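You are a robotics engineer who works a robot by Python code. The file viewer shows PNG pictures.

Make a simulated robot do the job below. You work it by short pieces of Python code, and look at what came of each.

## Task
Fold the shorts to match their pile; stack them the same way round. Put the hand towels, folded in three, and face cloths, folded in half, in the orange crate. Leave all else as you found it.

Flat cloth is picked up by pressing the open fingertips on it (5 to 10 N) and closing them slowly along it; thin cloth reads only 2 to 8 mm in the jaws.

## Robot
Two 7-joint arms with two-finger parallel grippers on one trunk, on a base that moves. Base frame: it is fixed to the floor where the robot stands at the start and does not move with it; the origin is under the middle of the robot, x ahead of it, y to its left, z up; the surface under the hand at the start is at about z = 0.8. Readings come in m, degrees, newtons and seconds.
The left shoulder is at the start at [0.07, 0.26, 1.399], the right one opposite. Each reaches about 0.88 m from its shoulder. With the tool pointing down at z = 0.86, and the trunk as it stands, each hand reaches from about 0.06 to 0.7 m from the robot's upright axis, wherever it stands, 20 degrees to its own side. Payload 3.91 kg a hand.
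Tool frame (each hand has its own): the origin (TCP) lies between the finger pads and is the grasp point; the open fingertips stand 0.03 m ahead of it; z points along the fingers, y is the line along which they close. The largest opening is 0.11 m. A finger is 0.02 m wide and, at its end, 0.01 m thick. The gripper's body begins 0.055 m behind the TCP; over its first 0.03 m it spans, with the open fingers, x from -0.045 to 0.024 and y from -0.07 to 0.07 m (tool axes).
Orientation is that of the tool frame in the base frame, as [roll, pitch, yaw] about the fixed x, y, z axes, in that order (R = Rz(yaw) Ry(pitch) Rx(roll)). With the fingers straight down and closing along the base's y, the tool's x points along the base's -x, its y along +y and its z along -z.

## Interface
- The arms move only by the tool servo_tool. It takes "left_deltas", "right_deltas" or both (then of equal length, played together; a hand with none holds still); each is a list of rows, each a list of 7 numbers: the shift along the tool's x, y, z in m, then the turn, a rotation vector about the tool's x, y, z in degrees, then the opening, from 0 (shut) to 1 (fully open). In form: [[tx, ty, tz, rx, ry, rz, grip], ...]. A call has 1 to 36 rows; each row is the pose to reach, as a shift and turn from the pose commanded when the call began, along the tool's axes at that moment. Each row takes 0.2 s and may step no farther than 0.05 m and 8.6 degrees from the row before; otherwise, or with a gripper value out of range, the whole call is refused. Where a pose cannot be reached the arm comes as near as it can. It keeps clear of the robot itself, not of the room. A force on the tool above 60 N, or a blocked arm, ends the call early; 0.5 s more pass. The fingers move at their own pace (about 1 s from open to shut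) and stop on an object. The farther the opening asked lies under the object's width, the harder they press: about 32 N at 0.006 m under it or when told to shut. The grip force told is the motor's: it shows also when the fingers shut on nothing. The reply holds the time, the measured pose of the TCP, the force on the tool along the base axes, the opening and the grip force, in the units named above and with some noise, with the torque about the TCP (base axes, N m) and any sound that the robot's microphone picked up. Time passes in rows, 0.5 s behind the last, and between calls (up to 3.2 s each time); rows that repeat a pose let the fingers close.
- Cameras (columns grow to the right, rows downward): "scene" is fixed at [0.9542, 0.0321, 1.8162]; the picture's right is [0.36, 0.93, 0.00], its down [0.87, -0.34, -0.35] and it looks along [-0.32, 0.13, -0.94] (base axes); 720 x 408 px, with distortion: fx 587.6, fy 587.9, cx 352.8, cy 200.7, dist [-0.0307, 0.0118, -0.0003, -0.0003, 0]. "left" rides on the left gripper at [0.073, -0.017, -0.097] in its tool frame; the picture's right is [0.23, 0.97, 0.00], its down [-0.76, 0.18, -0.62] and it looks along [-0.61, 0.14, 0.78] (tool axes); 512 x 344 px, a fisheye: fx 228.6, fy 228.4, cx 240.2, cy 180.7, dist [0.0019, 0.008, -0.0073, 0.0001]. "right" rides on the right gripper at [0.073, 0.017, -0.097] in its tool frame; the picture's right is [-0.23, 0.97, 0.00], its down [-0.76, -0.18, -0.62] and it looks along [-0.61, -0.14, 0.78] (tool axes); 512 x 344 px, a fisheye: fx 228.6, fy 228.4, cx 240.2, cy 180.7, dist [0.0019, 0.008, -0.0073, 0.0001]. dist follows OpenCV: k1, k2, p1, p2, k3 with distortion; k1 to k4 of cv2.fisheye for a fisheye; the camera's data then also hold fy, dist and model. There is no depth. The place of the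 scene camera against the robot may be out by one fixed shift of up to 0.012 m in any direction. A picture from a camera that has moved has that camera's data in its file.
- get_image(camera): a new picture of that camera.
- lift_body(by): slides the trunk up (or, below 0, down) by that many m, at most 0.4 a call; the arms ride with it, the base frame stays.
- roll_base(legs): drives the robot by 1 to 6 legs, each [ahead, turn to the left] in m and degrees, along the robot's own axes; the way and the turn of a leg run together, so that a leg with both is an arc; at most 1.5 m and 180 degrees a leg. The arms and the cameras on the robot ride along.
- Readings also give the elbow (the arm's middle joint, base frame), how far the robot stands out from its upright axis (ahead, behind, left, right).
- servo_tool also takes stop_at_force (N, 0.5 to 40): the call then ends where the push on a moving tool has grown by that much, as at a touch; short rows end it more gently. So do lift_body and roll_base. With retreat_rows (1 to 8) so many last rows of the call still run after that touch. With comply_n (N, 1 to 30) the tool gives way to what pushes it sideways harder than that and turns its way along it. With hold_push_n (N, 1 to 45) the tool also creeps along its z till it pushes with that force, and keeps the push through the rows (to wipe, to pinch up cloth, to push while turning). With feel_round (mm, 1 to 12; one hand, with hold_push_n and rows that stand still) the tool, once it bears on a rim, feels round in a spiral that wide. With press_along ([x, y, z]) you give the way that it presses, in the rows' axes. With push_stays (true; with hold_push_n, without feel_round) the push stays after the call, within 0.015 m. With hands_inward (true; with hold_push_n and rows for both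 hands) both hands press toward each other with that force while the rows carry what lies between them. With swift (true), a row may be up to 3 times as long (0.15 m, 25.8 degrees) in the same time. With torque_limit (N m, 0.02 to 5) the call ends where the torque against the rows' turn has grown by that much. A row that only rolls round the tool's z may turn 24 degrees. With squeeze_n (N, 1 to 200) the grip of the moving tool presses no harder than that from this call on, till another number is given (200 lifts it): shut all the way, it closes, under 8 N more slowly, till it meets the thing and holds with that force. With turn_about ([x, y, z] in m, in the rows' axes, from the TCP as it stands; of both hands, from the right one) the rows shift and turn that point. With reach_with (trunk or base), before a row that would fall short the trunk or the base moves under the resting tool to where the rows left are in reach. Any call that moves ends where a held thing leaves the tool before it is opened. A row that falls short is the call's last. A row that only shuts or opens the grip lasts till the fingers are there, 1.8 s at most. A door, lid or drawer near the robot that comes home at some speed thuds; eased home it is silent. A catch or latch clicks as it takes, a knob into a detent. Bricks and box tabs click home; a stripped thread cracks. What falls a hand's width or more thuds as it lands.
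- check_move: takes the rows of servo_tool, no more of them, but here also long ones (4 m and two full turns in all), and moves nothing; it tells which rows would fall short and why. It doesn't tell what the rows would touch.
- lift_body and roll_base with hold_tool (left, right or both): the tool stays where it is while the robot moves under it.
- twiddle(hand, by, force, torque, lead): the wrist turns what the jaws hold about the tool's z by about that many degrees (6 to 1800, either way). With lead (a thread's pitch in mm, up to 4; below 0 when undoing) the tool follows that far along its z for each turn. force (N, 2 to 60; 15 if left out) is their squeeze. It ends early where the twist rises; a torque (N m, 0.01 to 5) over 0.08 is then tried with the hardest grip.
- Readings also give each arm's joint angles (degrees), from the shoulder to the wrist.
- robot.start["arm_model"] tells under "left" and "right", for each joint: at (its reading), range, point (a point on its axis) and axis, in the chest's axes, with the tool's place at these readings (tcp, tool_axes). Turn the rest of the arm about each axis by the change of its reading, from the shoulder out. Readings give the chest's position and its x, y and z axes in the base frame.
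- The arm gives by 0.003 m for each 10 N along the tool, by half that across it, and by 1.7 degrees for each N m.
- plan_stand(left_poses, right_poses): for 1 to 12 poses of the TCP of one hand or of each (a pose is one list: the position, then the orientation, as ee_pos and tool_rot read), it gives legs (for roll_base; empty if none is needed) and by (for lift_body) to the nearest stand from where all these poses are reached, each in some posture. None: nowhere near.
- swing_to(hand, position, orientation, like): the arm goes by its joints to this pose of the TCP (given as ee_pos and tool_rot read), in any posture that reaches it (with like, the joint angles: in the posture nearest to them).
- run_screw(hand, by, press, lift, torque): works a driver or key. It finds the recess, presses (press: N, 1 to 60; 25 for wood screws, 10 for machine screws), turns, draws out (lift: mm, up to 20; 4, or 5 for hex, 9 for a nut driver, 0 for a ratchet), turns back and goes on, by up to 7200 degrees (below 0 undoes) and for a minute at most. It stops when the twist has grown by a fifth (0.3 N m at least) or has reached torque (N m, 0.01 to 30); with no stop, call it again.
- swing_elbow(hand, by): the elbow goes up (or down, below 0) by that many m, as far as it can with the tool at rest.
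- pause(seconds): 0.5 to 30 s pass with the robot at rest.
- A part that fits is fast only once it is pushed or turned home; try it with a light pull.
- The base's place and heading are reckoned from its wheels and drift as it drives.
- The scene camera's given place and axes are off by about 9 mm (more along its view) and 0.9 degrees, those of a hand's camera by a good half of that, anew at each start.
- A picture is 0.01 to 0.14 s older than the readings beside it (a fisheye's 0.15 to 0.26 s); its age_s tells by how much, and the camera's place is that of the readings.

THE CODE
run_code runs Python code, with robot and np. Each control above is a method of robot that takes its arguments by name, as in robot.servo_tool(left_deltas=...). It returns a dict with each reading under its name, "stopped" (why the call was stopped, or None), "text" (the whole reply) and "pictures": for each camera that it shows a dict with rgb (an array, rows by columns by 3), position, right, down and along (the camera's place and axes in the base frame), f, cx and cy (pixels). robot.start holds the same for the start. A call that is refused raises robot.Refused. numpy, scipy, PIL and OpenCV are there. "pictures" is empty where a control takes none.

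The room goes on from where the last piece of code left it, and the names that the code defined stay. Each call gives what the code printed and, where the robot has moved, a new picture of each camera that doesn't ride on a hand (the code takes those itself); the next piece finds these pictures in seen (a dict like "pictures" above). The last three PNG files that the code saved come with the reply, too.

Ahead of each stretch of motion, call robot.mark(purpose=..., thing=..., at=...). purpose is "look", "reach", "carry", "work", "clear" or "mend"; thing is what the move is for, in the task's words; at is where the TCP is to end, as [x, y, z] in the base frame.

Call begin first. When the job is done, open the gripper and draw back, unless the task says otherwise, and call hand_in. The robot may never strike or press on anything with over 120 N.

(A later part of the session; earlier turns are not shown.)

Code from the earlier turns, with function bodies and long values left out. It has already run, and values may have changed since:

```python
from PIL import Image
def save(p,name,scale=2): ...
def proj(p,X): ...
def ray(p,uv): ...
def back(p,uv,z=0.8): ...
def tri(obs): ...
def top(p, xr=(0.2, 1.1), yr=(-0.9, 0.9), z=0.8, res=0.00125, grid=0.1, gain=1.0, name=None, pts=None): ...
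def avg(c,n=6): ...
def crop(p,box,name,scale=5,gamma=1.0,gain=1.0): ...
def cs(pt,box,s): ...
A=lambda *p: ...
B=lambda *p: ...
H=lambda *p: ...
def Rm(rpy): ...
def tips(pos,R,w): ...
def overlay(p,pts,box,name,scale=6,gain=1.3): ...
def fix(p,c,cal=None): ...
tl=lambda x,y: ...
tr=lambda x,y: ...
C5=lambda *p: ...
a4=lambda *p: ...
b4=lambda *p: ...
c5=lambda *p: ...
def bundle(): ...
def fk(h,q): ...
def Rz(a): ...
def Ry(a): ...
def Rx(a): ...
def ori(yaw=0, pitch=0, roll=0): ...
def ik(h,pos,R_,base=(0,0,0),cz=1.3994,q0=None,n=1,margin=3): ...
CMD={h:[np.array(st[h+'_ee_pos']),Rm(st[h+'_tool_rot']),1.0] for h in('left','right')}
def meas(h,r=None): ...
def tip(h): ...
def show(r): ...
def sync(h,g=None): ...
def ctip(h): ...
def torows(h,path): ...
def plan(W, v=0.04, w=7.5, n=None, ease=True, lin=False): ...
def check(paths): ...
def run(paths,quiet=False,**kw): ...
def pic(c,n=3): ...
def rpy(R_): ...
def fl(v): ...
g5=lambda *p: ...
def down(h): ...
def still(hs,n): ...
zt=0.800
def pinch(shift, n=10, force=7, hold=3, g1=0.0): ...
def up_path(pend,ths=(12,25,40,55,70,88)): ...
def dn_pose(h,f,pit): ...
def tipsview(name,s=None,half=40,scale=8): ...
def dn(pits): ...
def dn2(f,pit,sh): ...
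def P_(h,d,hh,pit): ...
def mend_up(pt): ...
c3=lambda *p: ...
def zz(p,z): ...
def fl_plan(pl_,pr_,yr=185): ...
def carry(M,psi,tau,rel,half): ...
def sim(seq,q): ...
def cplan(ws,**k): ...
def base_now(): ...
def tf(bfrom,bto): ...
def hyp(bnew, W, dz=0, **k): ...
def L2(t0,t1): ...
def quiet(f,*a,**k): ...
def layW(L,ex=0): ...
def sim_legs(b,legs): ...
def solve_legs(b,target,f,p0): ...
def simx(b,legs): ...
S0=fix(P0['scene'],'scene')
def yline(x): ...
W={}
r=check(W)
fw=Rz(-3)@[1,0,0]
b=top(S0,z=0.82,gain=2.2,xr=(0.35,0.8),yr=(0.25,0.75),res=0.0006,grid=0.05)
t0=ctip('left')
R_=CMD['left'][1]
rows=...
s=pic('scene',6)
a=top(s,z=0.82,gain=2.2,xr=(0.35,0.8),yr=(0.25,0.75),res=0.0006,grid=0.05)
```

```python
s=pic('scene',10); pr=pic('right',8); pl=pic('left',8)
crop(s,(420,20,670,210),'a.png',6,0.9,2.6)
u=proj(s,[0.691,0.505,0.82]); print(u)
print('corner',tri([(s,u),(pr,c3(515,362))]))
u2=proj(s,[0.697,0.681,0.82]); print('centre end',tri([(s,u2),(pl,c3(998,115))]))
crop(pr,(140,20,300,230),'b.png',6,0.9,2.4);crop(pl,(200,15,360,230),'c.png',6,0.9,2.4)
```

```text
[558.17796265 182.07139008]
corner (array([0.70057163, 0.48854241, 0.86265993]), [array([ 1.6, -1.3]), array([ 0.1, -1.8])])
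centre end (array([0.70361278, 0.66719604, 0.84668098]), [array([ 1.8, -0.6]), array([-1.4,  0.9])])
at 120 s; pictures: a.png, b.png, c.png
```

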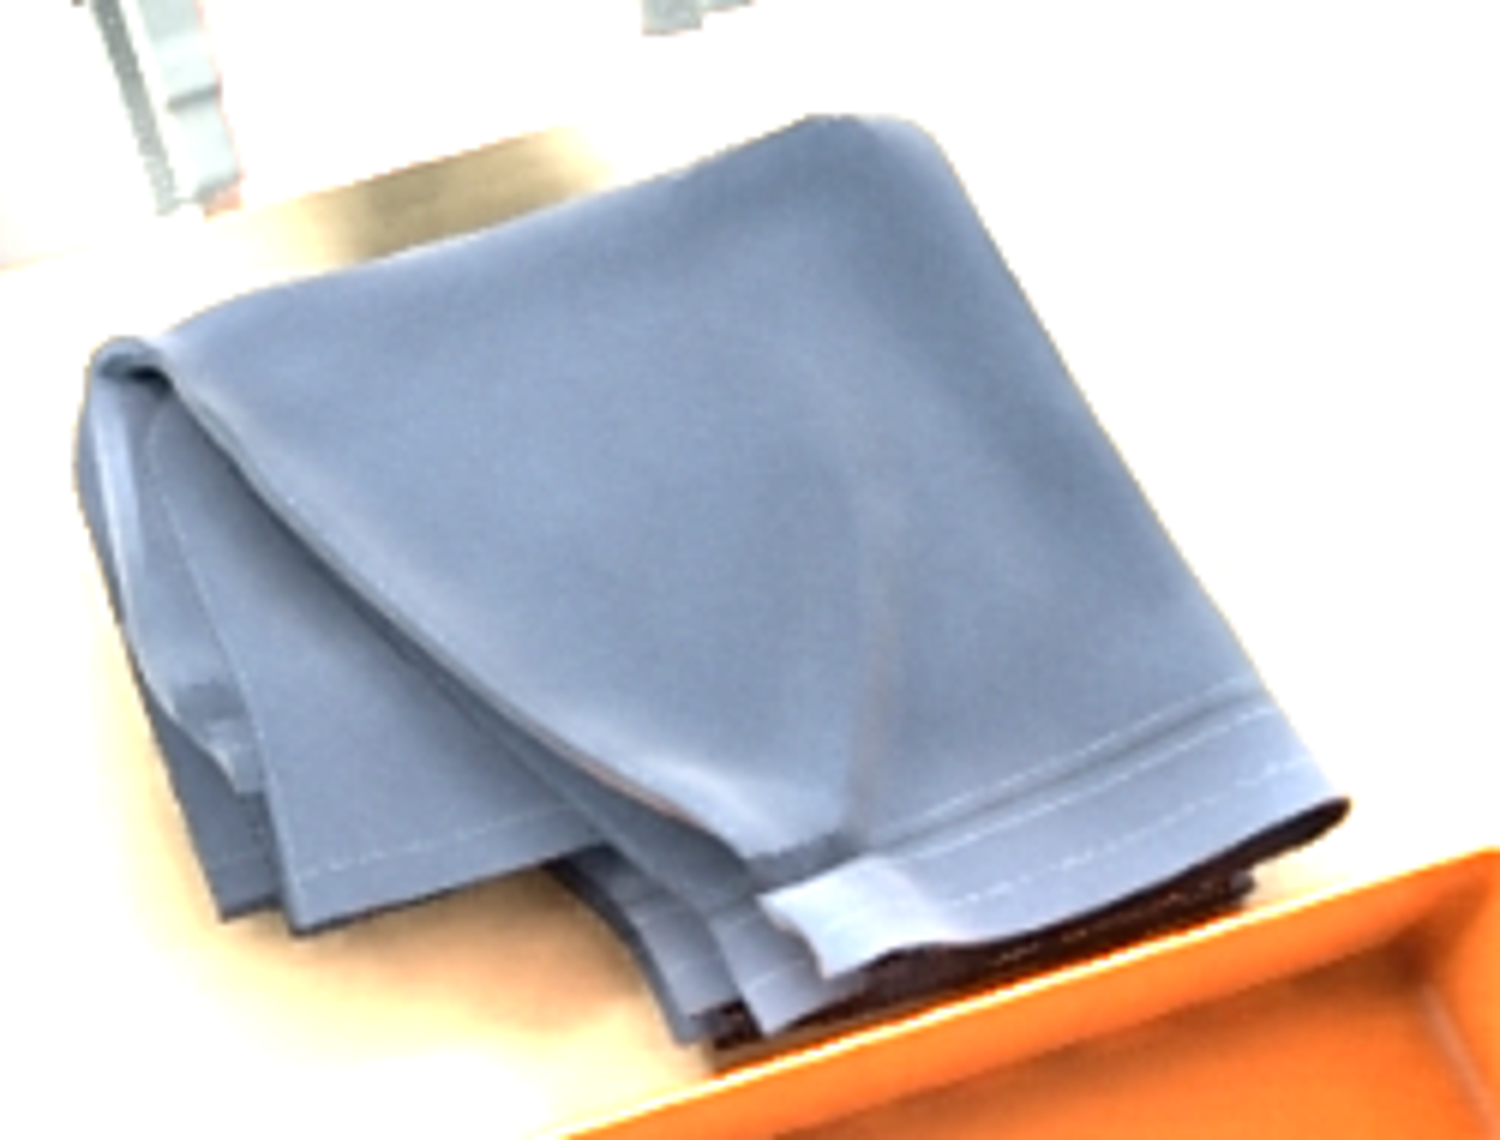

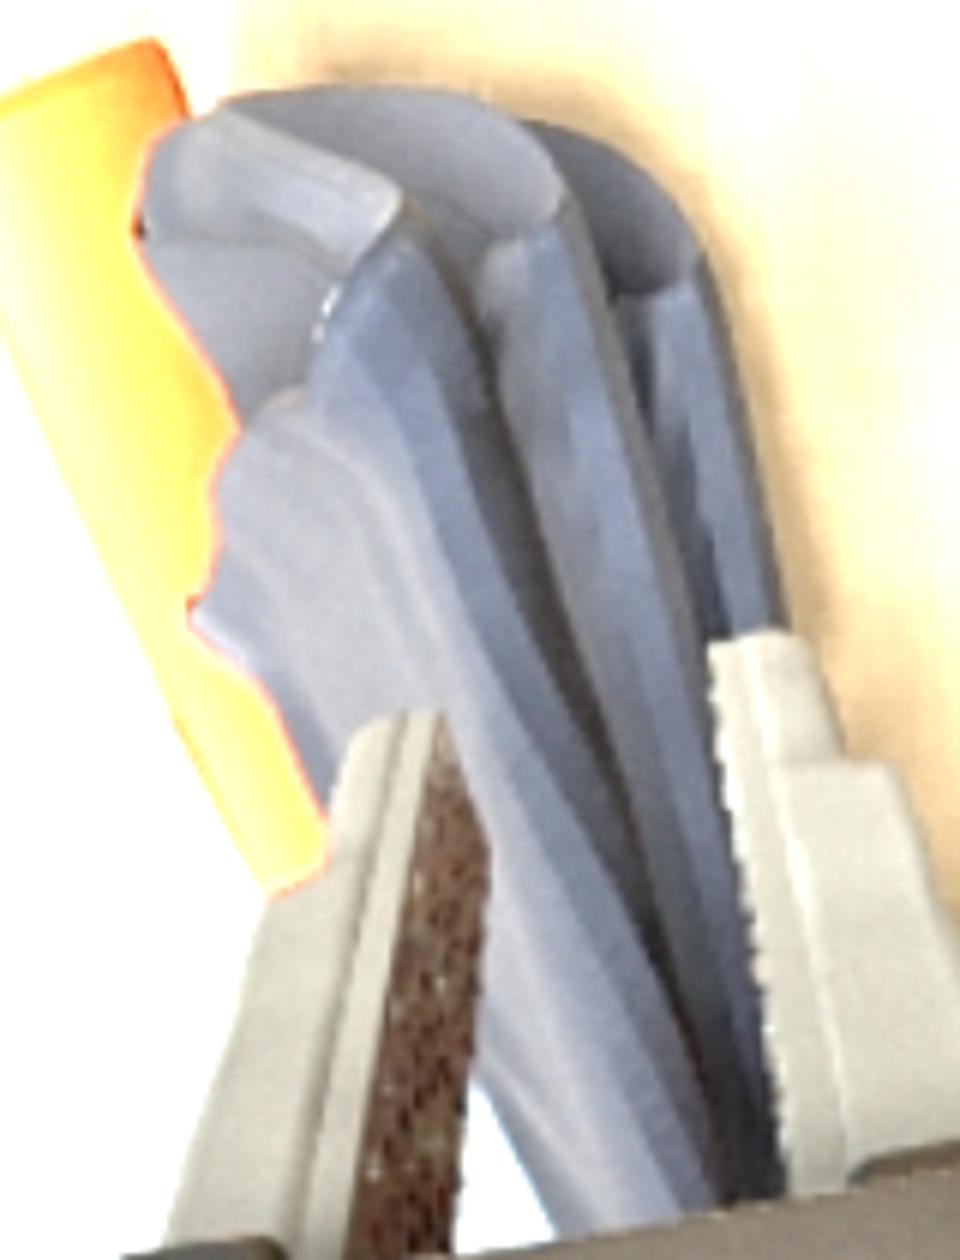

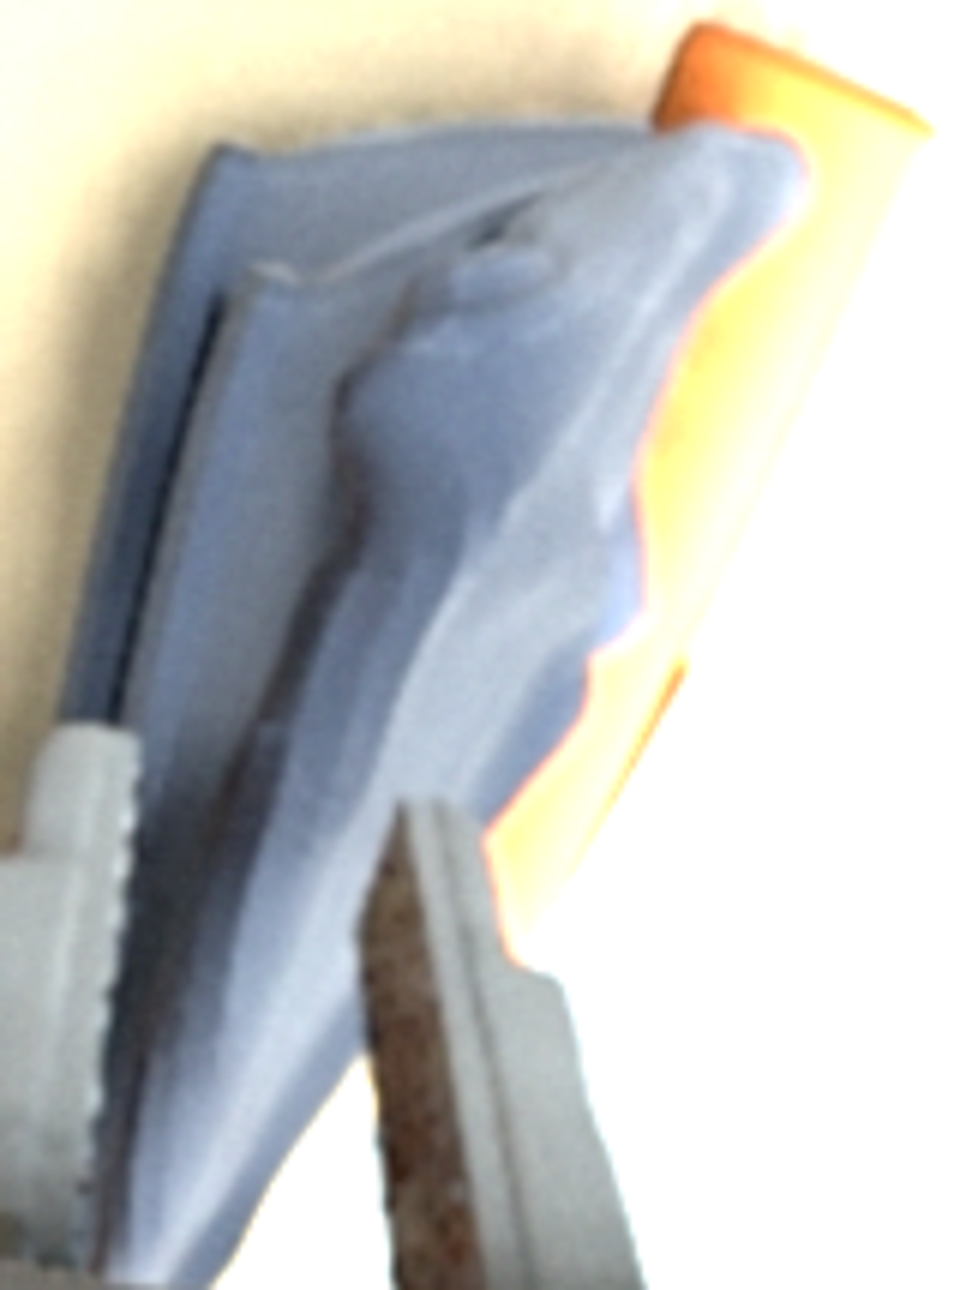

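```python
def relp(p,b=None):
    b=base_now() if b is None else b; return Rz(b[2])@np.array(p,float)+[b[0],b[1],0]
def relo(yaw,pitch=0,roll=0,b=None):
    b=base_now() if b is None else b; return ori(yaw+b[2],pitch,roll)
W={'left':[(relp([0.42,0.15,0.93]),relo(-80,5,50),0.4),(relp([0.43,0.10,0.99]),relo(20,20),0.4)],
   'right':[(relp([0.43,-0.06,0.93]),relo(75,5,-50),0.4),(relp([0.55,-0.23,1.02]),relo(20,15),0.4)]}
pa=plan(W,v=0.04); r=check(pa)
legs=solve_legs(base_now(),[0.1,-0.2,0],lambda p:[[p[0],-85],[p[1],0],[p[0],p[2]]],[0.08,0.5,85])
```

```text
19 rows: left hand would fall short: row 8, 9, 10, 11, 12, 13, 14, 15, 16, 17, 18, 19 (row 8: the arm would meet the robot's body; short by 0.007 m and 7.0 degrees; another posture of the arm reaches the last pose; with reach_with the robot looks for a place from which the rows are in reach)
right hand would fall short: row 11, 12, 13, 14, 15, 16, 17, 18, 19 (row 11: the arm would meet the robot's body; short by 0.016 m and 5.0 degrees; another posture of the arm reaches the last pose; with reach_with the robot looks for a place from which the rows are in reach)
[[0.0564, -85.0], [0.5957, 0.0], [0.0564, 83.6]] [(np.float64(-0.005), np.float64(0.426), np.float64(-83.6)), (np.float64(0.062), np.float64(-0.166), np.float64(-83.6)), (np.float64(0.1), np.float64(-0.2), np.float64(0.0))]
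at 120 s; pictures: scene
```

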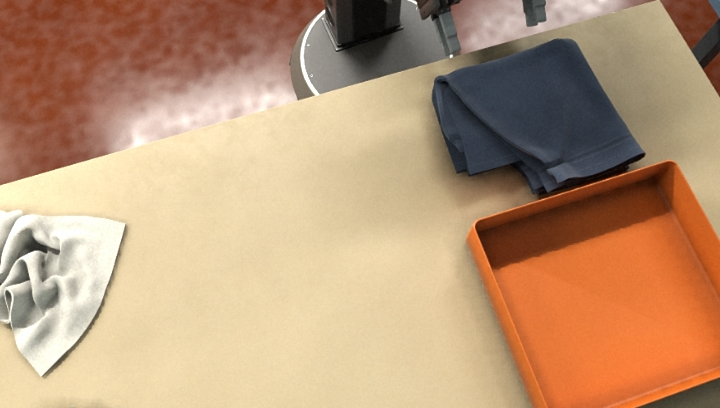

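```python
def t_(W,**k):
    r=quiet(check,plan(W,**k)); return ' | '.join(l[:135] for l in r['text'].split('\n'))
for mid in ([(-85,5,30),(-40,15,10)],[(-90,0,10),(-45,5,0)],[(-70,20,45),(-20,35,10)],[(-85,5,45),(-50,30,20)]):
  for pos in ([0.46,0.2,0.96],[0.5,0.26,0.95]):
    print(mid,pos,t_({'left':[(relp(pos),relo(*mid[0]),0.4),(relp([0.48,0.22,0.98]),relo(*mid[1]),0.4),(relp([0.45,0.14,0.98]),relo(10,22),0.4)]},v=0.04))
for mid in ([(85,5,-30),(50,15,-10)],[(90,0,-10),(50,5,0)],[(70,20,-45),(30,35,-10)]):
  for pos in ([0.48,-0.12,0.96],[0.52,-0.2,0.97]):
    print(mid,pos,t_({'right':[(relp(pos),relo(*mid[0]),0.4),(relp([0.55,-0.24,1.0]),relo(*mid[1]),0.4),(relp([0.56,-0.25,1.0]),relo(20,15),0.4)]},v=0.04))
```

```text
[(-85, 5, 30), (-40, 15, 10)] [0.46, 0.2, 0.96] left hand would fall short: row 12, 13, 14, 15, 16, 17, 18, 19, 20 (row 12: the arm would meet the robot's body; short by 0.002 m and 4
[(-85, 5, 30), (-40, 15, 10)] [0.5, 0.26, 0.95] left hand would fall short: row 17, 18, 19, 20 (row 17: joint 5, 7 at its end (1 is at the shoulder); short by 0.011 m and 5.0 degrees;
[(-90, 0, 10), (-45, 5, 0)] [0.46, 0.2, 0.96] left hand would fall short: row 10, 11, 12, 13, 14, 15, 16, 17, 18, 19, 20, 21, 22, 23 (row 10: joint 6 at its end (1 is at the shoulde
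[(-90, 0, 10), (-45, 5, 0)] [0.5, 0.26, 0.95] left hand would fall short: row 11, 12, 13, 14, 15, 16, 17, 18, 19, 20, 21, 22, 23 (row 11: joint 6 at its end (1 is at the shoulder); 
[(-70, 20, 45), (-20, 35, 10)] [0.46, 0.2, 0.96] left hand would fall short: row 11, 12, 13, 14, 15, 16, 17, 18 (row 11: the arm would meet the robot's body; short by 0.005 m and 7.0 d
[(-70, 20, 45), (-20, 35, 10)] [0.5, 0.26, 0.95] every row is in reach
[(-85, 5, 45), (-50, 30, 20)] [0.46, 0.2, 0.96] every row is in reach
[(-85, 5, 45), (-50, 30, 20)] [0.5, 0.26, 0.95] left hand would fall short: row 16, 17, 18, 19, 20 (row 16: joint 5, 7 at its end (1 is at the shoulder); short by 0.007 m and 4.0 degr
[(85, 5, -30), (50, 15, -10)] [0.48, -0.12, 0.96] right hand would fall short: row 14, 15, 16 (row 14: the arm would meet the robot's body; short by 0.003 m and 7.0 degrees; another pos
[(85, 5, -30), (50, 15, -10)] [0.52, -0.2, 0.97] every row is in reach
[(90, 0, -10), (50, 5, 0)] [0.48, -0.12, 0.96] right hand would fall short: row 10, 11, 12, 13, 14, 15, 16, 17, 18, 19 (row 10: joint 6 at its end (1 is at the shoulder); short by 0.
[(90, 0, -10), (50, 5, 0)] [0.52, -0.2, 0.97] every row is in reach
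[(70, 20, -45), (30, 35, -10)] [0.48, -0.12, 0.96] right hand would fall short: row 14, 15 (row 14: the arm would meet the robot's body; short by 0.005 m and 7.0 degrees; another posture
[(70, 20, -45), (30, 35, -10)] [0.52, -0.2, 0.97] every row is in reach
at 120 s; pictures: scene
```

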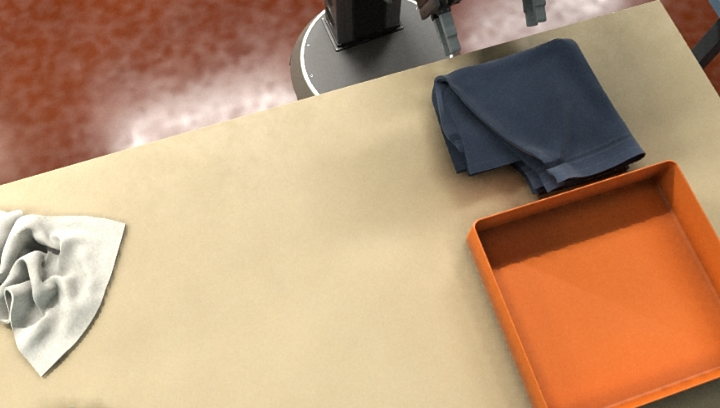

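```python
W={'left':[(ctip('left')+[-0.003,0.005,0.04],CMD['left'][1],0.3),(relp([0.46,0.2,0.96]),relo(-85,5,45),0.4),(relp([0.48,0.22,0.98]),relo(-50,30,20),0.4),(relp([0.45,0.14,0.98]),relo(10,22),0.4)],
   'right':[(ctip('right')+[-0.003,-0.01,0.04],CMD['right'][1],0.3),(relp([0.52,-0.2,0.97]),relo(70,20,-45),0.4),(relp([0.55,-0.24,1.0]),relo(30,35,-10),0.4),(relp([0.56,-0.25,1.0]),relo(20,15),0.4)]}
pa=plan(W,v=0.04); r=check(pa)
if 'every row' in r['text']:
    robot.mark(purpose='reach',thing='hand towel',at=[0.48,-0.27,0.835])
    run(pa)
    r=robot.roll_base(legs=legs); show(r); sync('left');sync('right')
    tipsview('a.png'); save(pic('right'),'right.png',3); save(pic('left'),'left.png',3)
```

```text
22 rows: every row is in reach
t=125.6 stopped: None base [-0.0436, 0.4601, 1.4] chest z 1.3991
  left tip [0.4037 0.6116 0.9791] rot [179.9, 21.8, -168.7] F [-0.3, 0.1, 0.3] w 0.0435 gf 0.1 q [30.2, 23.6, -69.9, 121.0, 45.4, -111.2, 35.8] el [0.206, 0.849, 1.095]
  right tip [0.5233 0.2247 0.9996] rot [179.9, 14.9, -158.5] F [-0.9, 0.1, -0.1] w 0.0438 gf 0.1 q [90.6, 35.9, -116.0, 100.6, -53.6, -14.1, 131.6] el [0.359, 0.008, 1.389]
  > left joints allow a turn about the tool's z of: [20.0, -140.0]
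  > right joints allow a turn about the tool's z of: [40.0, -310.0]
t=136.4 stopped: None base [0.0826, -0.2045, 0.2] chest z 1.3991
  left tip [ 0.5372 -0.0563  0.9795] rot [179.9, 21.8, -169.1] F [-0.2, 0.0, 0.5] w 0.0435 gf 0.0 q [30.4, 23.5, -70.0, 121.0, 45.1, -111.4, 36.5] el [0.343, 0.184, 1.095]
  right tip [ 0.6513 -0.4446  0.9993] rot [-179.8, 15.2, -159.2] F [-0.4, -0.1, -0.1] w 0.0438 gf 0.1 q [90.5, 36.0, -115.7, 100.8, -53.8, -14.8, 131.7] el [0.483, -0.659, 1.388]
at 136 s; pictures: scene, a.png, right.png, left.png
```

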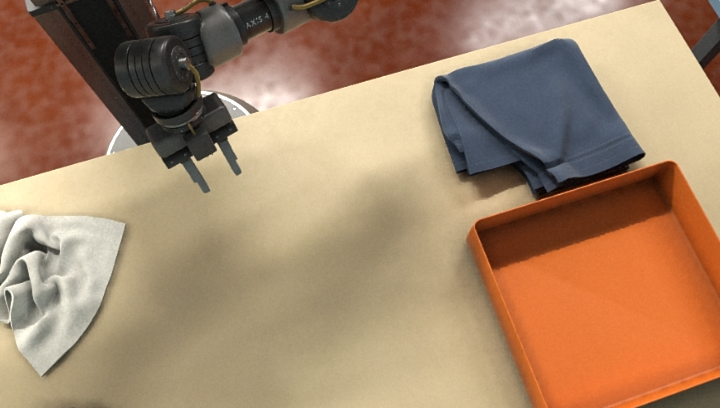

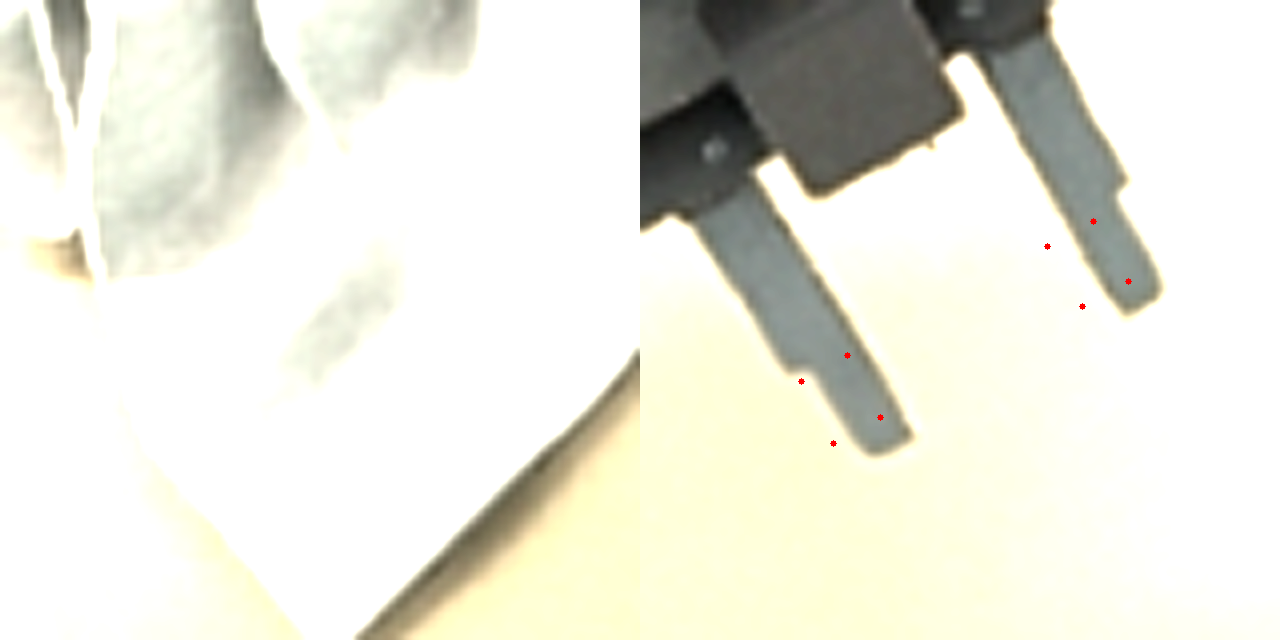

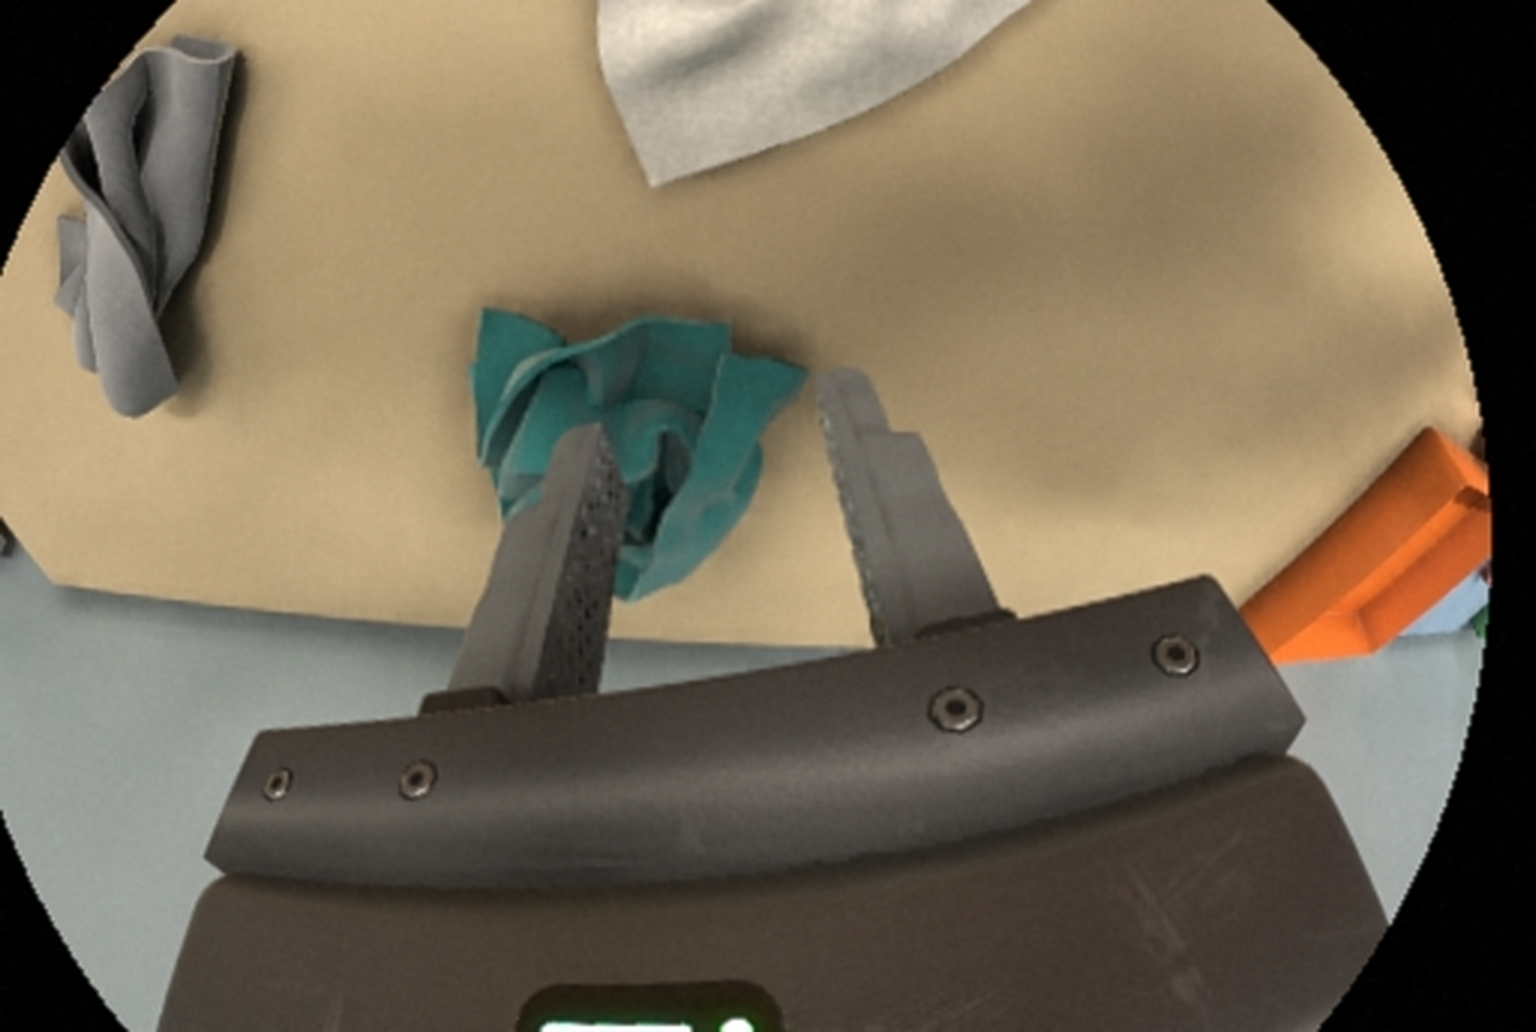

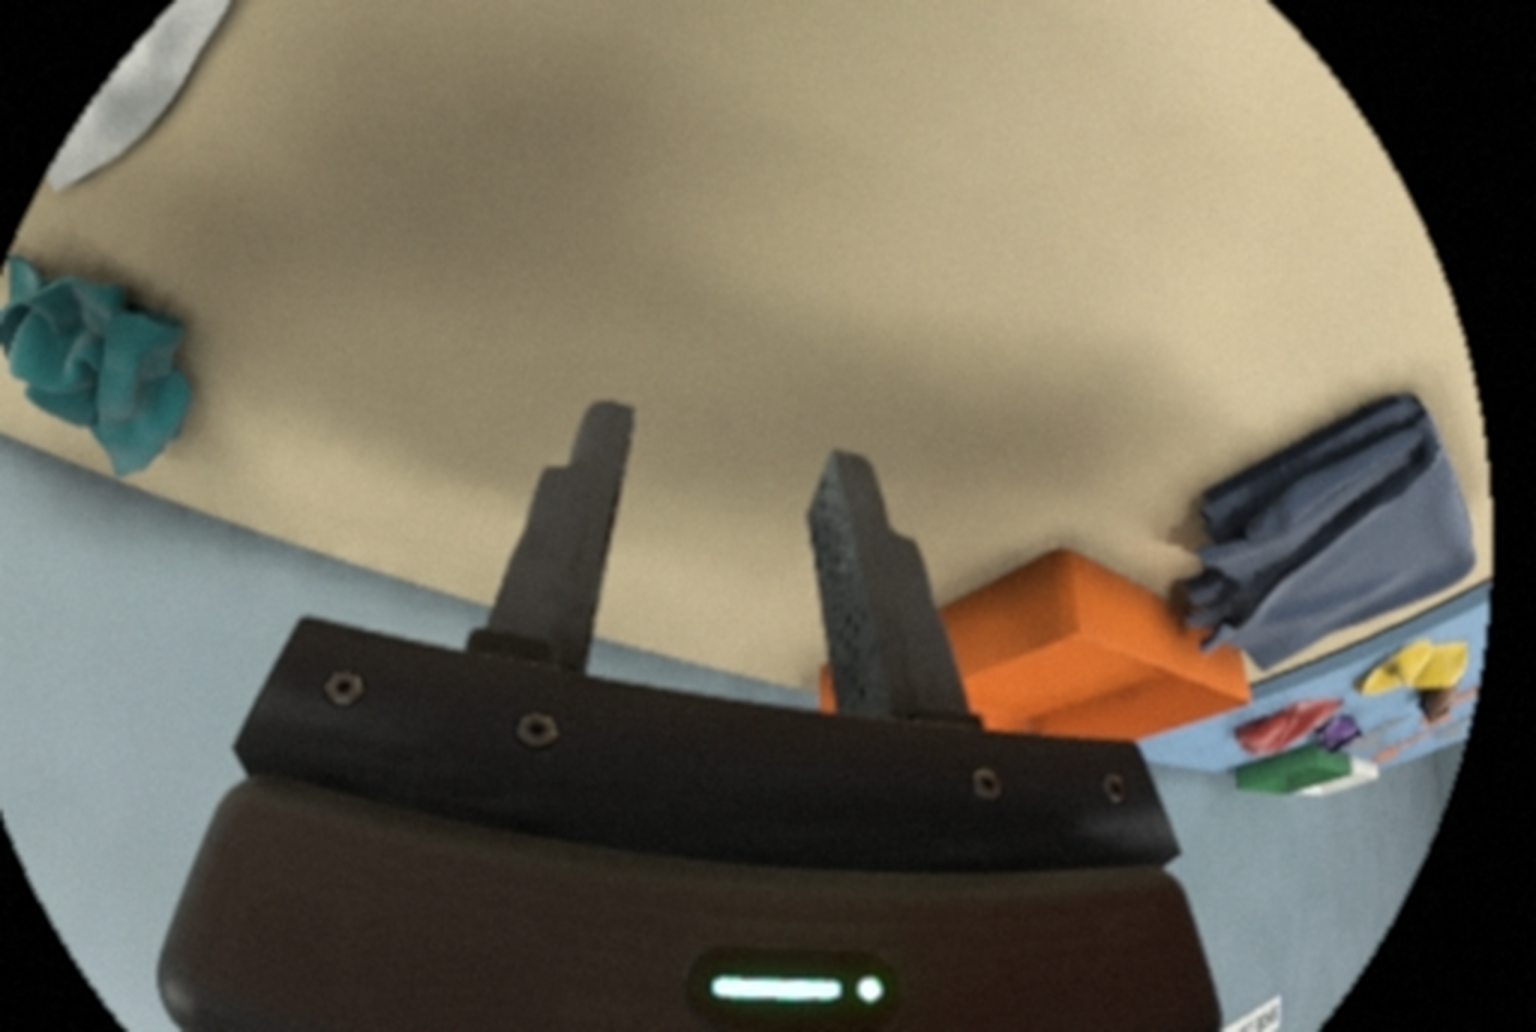

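```python
DRIFT=np.array([0.005,0.0055,0.0])
def pic(c,n=3):
    p=fix(avg(c,n),c)
    if c=='scene': p['position']=p['position']-DRIFT
    return p
s=pic('scene',8);pr=pic('right',8);pl=pic('left',12)
PR_a,PL_a=pr,pl
print('B',back(pr,[c3(655,186)],0.803),tri([(pr,c3(655,186)),(pl,c3(56,190))]))
top(s,z=0.803,name='t_scene.png',gain=1.0,xr=(0.3,0.8),yr=(-0.55,-0.15),res=0.0005,grid=0.05);
crop(pl,(390,190,512,290),'a.png',10,0.9,1.4)
crop(pr,(0,0,300,220),'b.png',5,0.9,1.5)
```

```text
B [[ 0.68135479 -0.45779118  0.803     ]] (array([ 0.68155809, -0.45795023,  0.80121074]), [array([-0.1, -0.4]), array([0. , 0.3])])
at 136 s; pictures: t_scene.png, a.png, b.png
```

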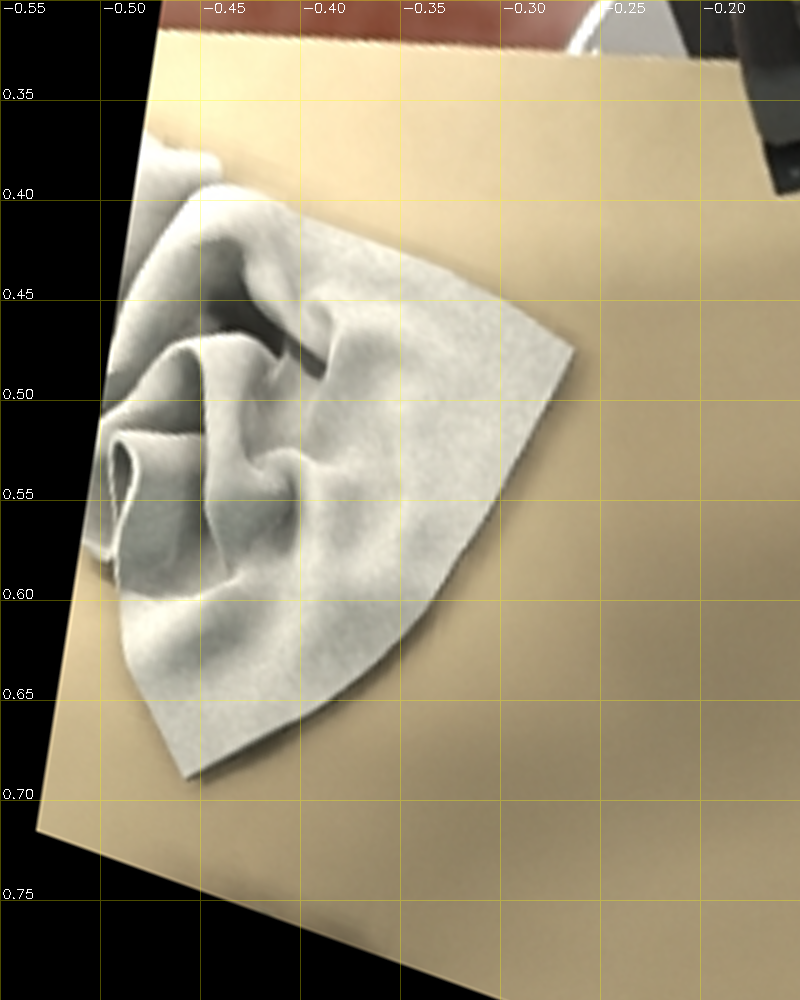

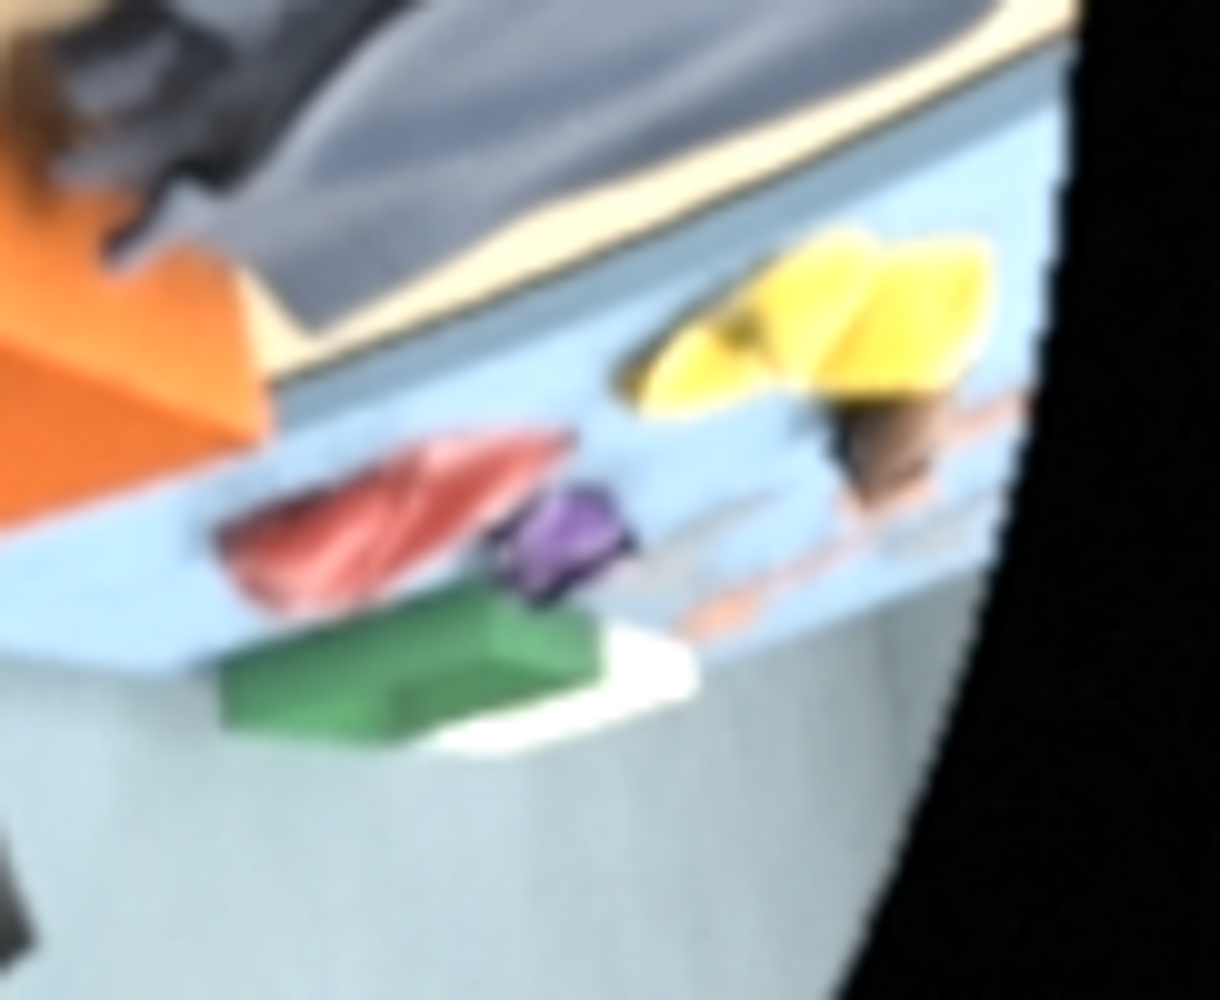

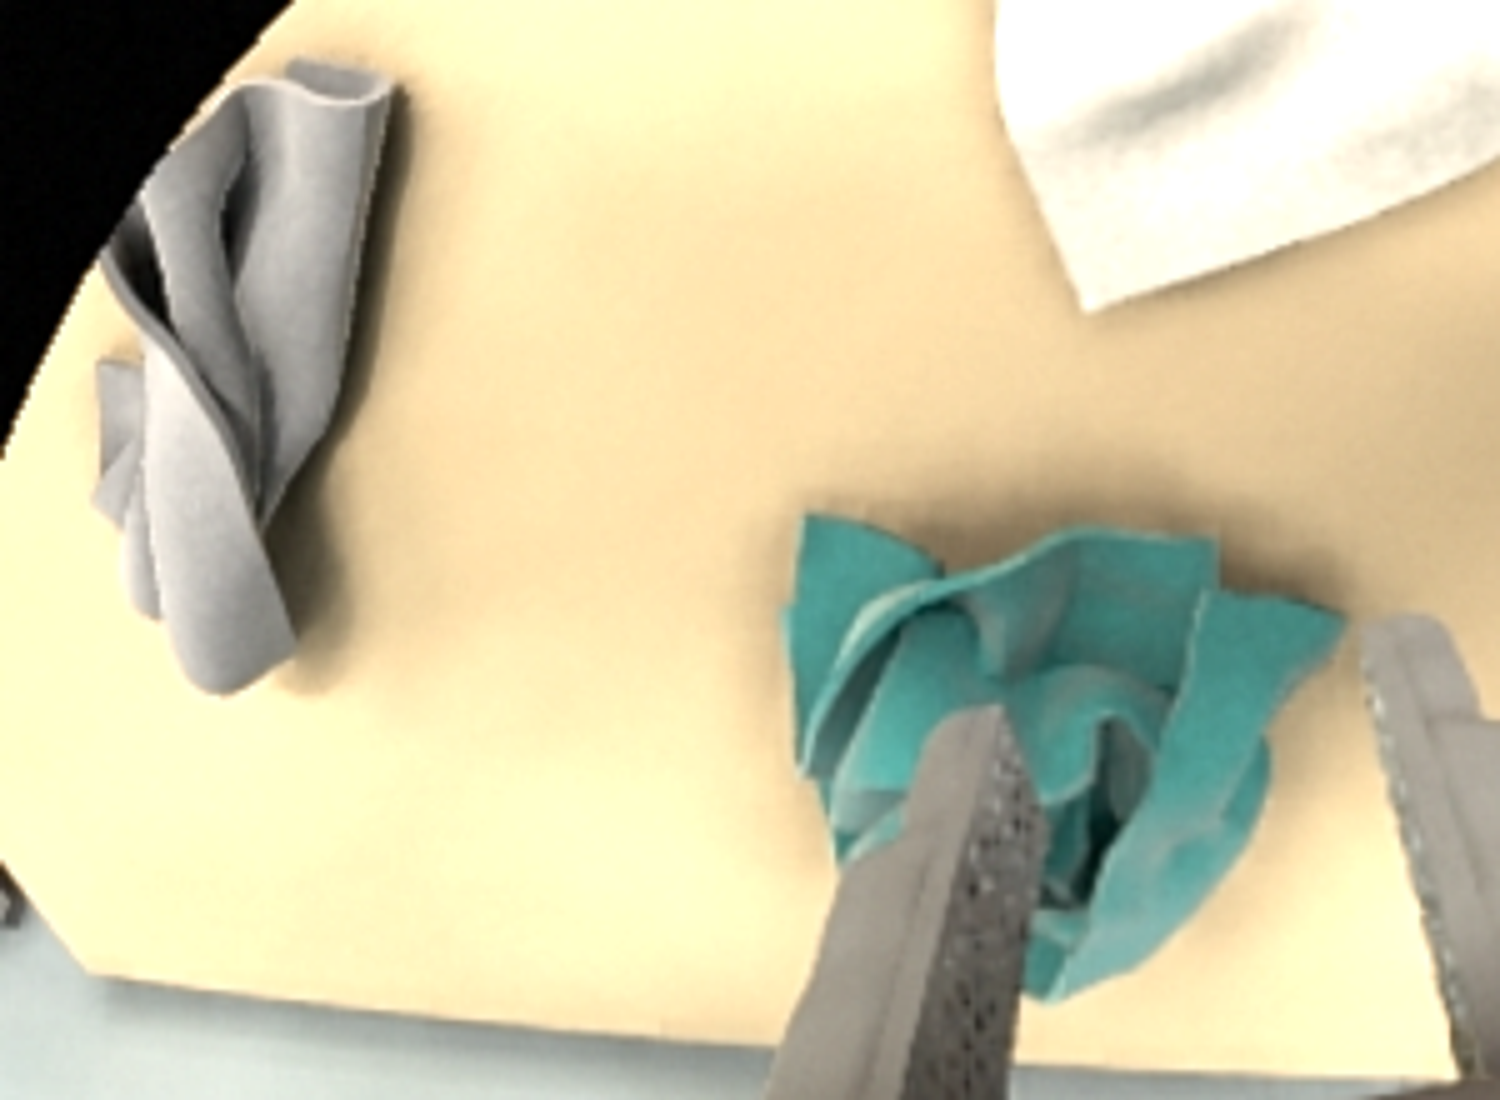

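```python
def az(a): return np.array([np.cos(np.radians(a)),np.sin(np.radians(a)),0])
A_=np.array([0.472,-0.264,zt]); B_=np.array([0.683,-0.457,zt])
gL=A_+0.021*az(-28)+0.025*az(-120); gR=B_+0.021*az(116)+0.025*az(-153)
g=0.037/0.11; oL=ori(-29,4); oR=ori(116,0)
Wp={'left':[(gL+[0.01,0.04,0.09],ori(-20,12),g),(gL+[0,0,0.03],oL,g),(gL+[0,0,0.014],oL,g)],'right':[(gR+[0,0,0.11],ori(85,5),g),(gR+[0,0,0.03],oR,g),(gR+[0,0,0.014],oR,g)]}
relN={'left':ori(0,0),'right':ori(180,0)}
def NW(ws,rel=relN):
    ps=[carry(M,psi,ta,rel,hf) for M,psi,ta,hf in ws]; return {h:[p[h] for p in ps] for h in('left','right')}
LIFT=[([0.58,-0.345,0.88],-48,5,0.124),([0.62,-0.29,1.0],-66,28,0.126),([0.66,-0.23,1.15],-84,55,0.127),([0.68,-0.18,1.34],-90,78,0.127)]
Wl=NW(LIFT)
print(t_(Wp,v=0.035)); print(t_({h:Wp[h]+Wl[h] for h in Wp},v=0.045))
```

```text
left hand would fall short: row 12, 13, 14, 15, 16 (row 12: the arm would meet the robot's body; short by 0.017 m and 3.0 degrees; anot
left hand would fall short: row 11, 12, 13, 14, 15, 16, 17, 18, 19, 20, 21, 22, 23, 24, 25, 26, 27, 28, 29, 30, 31 (row 11: the arm wou | right hand would fall short: row 31 (row 31: the arm would meet the robot's body; short by 0.004 m and 0.0 degrees; the last pose is in
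at 136 s; pictures: scene
```

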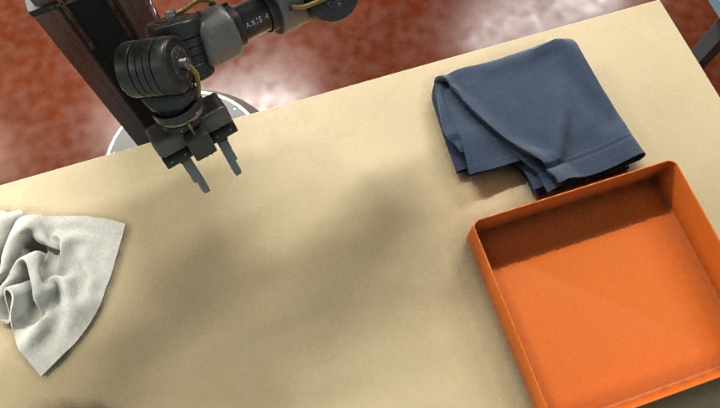

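```python
for yaw,pit in((-29,4),(-29,15),(-29,25),(0,4),(30,4),(60,10)):
    o=ori(yaw,pit); print(yaw,pit,t_({'left':[(gL+[0.01,0.04,0.09],ori(yaw*0.7,12+pit/2),g),(gL+[0,0,0.03],o,g),(gL+[0,0,0.014],o,g)]},v=0.035))
for b in((0.083,-0.2045,-10),(0.083,-0.2045,-20),(0.03,-0.2045,-10)):
    f,R_=tf(b,base_now())
    W={h:[(f(t),R_@Q,g_) for t,Q,g_ in Wp[h]+Wl[h]] for h in Wp}
    print(b,t_({h:W[h][:3] for h in W},v=0.035),'//',t_(W,v=0.045))
```

```text
-29 4 left hand would fall short: row 9, 10, 11 (row 9: the arm would meet the robot's body; short by 0.037 m and 6.0 degrees; another postur
-29 15 every row is in reach
-29 25 every row is in reach
0 4 left hand would fall short: row 9, 10, 11 (row 9: the arm would meet the robot's body; short by 0.036 m and 5.0 degrees; another postur
30 4 left hand would fall short: row 9, 10, 11 (row 9: the arm would meet the robot's body; short by 0.038 m and 7.0 degrees; the last pose 
60 10 left hand would fall short: row 9, 10, 11, 12 (row 9: the arm would meet the robot's body; short by 0.02 m and 5.0 degrees; the last po
(0.083, -0.2045, -10) every row is in reach // left hand would fall short: row 19, 20, 21, 22, 23, 24, 25, 26, 27, 28, 29, 30, 31, 32 (row 19: the arm would meet the robot's body; sh
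(0.083, -0.2045, -20) every row is in reach // left hand would fall short: row 20, 21, 22, 23, 24, 25, 26, 27, 28, 29, 30, 31, 32, 33, 34 (row 20: the arm would meet the robot's body
(0.03, -0.2045, -10) left hand would fall short: row 14, 15, 16, 17 (row 14: the arm would meet the robot's body; short by 0.004 m and 1.0 degrees; another  | right hand would fall short: row 17 (row 17: the arm is stretched; short by 0.008 m and 0.0 degrees; the last pose is in reach with the // left hand would fall short: row 14, 15, 16, 17, 18, 19, 20, 21, 22, 23, 24, 25, 26, 27, 28, 29, 30, 31, 32 (row 14: the arm would meet  | right hand would fall short: row 16 (row 16: the arm is stretched; short by 0.004 m and 1.0 degrees; another posture of the arm reaches
at 136 s; pictures: scene
```

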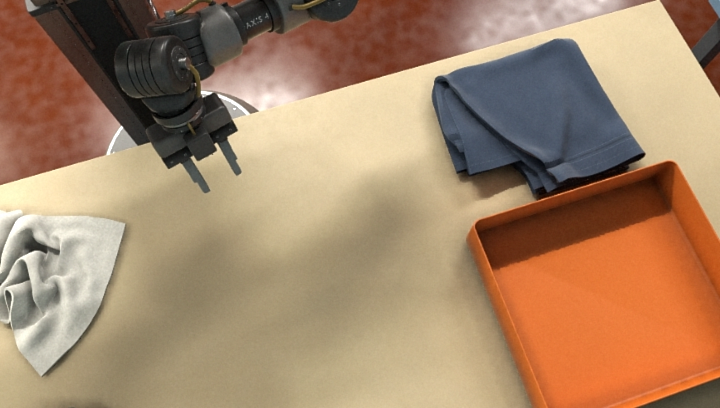

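```python
oL=ori(-29,15); gL2=gL+0.004*az(-29)
Wp['left']=[(gL2+[0.01,0.04,0.09],ori(-20,19),g),(gL2+[0,0,0.03],oL,g),(gL2+[0,0,0.016],oL,g)]
def NW(ws):
    ps=[carry(M,psi,ta,{'left':ori(0,pl_),'right':ori(180,0)},hf) for M,psi,ta,hf,pl_ in ws]; return {h:[p[h] for p in ps] for h in('left','right')}
for L_ in ([([0.585,-0.33,0.88],-48,3,0.124,15),([0.62,-0.24,1.0],-68,25,0.126,12),([0.67,-0.19,1.15],-85,52,0.127,6),([0.70,-0.18,1.34],-90,72,0.127,0)],
           [([0.585,-0.32,0.88],-50,3,0.124,15),([0.64,-0.21,1.0],-72,25,0.126,10),([0.70,-0.17,1.15],-88,50,0.127,4),([0.74,-0.17,1.34],-90,68,0.127,0)]):
    Wl=NW(L_); print(t_({h:Wp[h]+Wl[h] for h in Wp},v=0.045))
```

```text
left hand would fall short: row 20, 21, 22, 23, 24, 25, 26, 27, 28, 29, 30, 31 (row 20: the arm would meet the robot's body; short by 0
every row is in reach
at 136 s; pictures: scene
```

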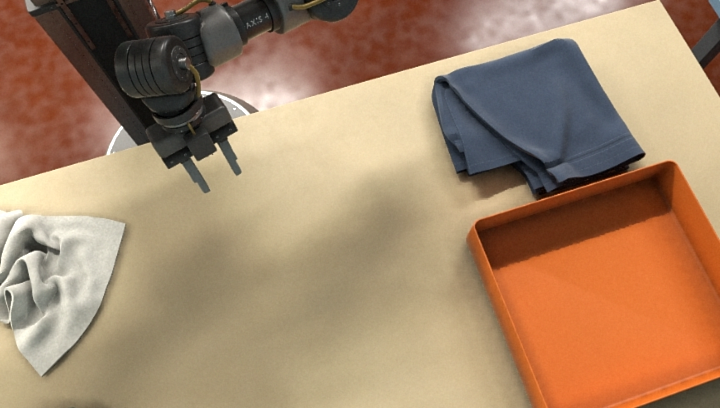

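```python
LIFT=L_
robot.mark(purpose='reach',thing='hand towel',at=fl(gL2+[0,0,0.03]))
run(plan(Wp,v=0.035))
crop(pic('right'),(100,40,400,260),'right.png',4,1,1.0);crop(pic('left'),(100,40,400,260),'left.png',4,1,1.0)
```

```text
t=140.7 stopped: None base [0.0826, -0.2045, 0.2] chest z 1.3994
  left tip [ 0.4809 -0.2968  0.8156] rot [-179.7, 14.9, 151.1] F [0.0, -0.3, 0.3] w 0.0375 gf 0.0 q [12.8, -7.2, -55.6, 80.4, -0.3, -80.1, 27.3] el [0.254, -0.014, 1.04]
  right tip [ 0.6515 -0.4492  0.8141] rot [-179.9, 0.1, -64.2] F [-0.7, -0.1, 0.3] w 0.0378 gf 0.2 q [71.7, 17.2, -124.4, 58.3, -47.1, 3.8, 22.9] el [0.504, -0.546, 1.267]
  > left joints allow a turn about the tool's z of: [330.0, 0.0]
  > right joints allow a turn about the tool's z of: [360.0, -210.0]
at 141 s; pictures: scene, right.png, left.png
```

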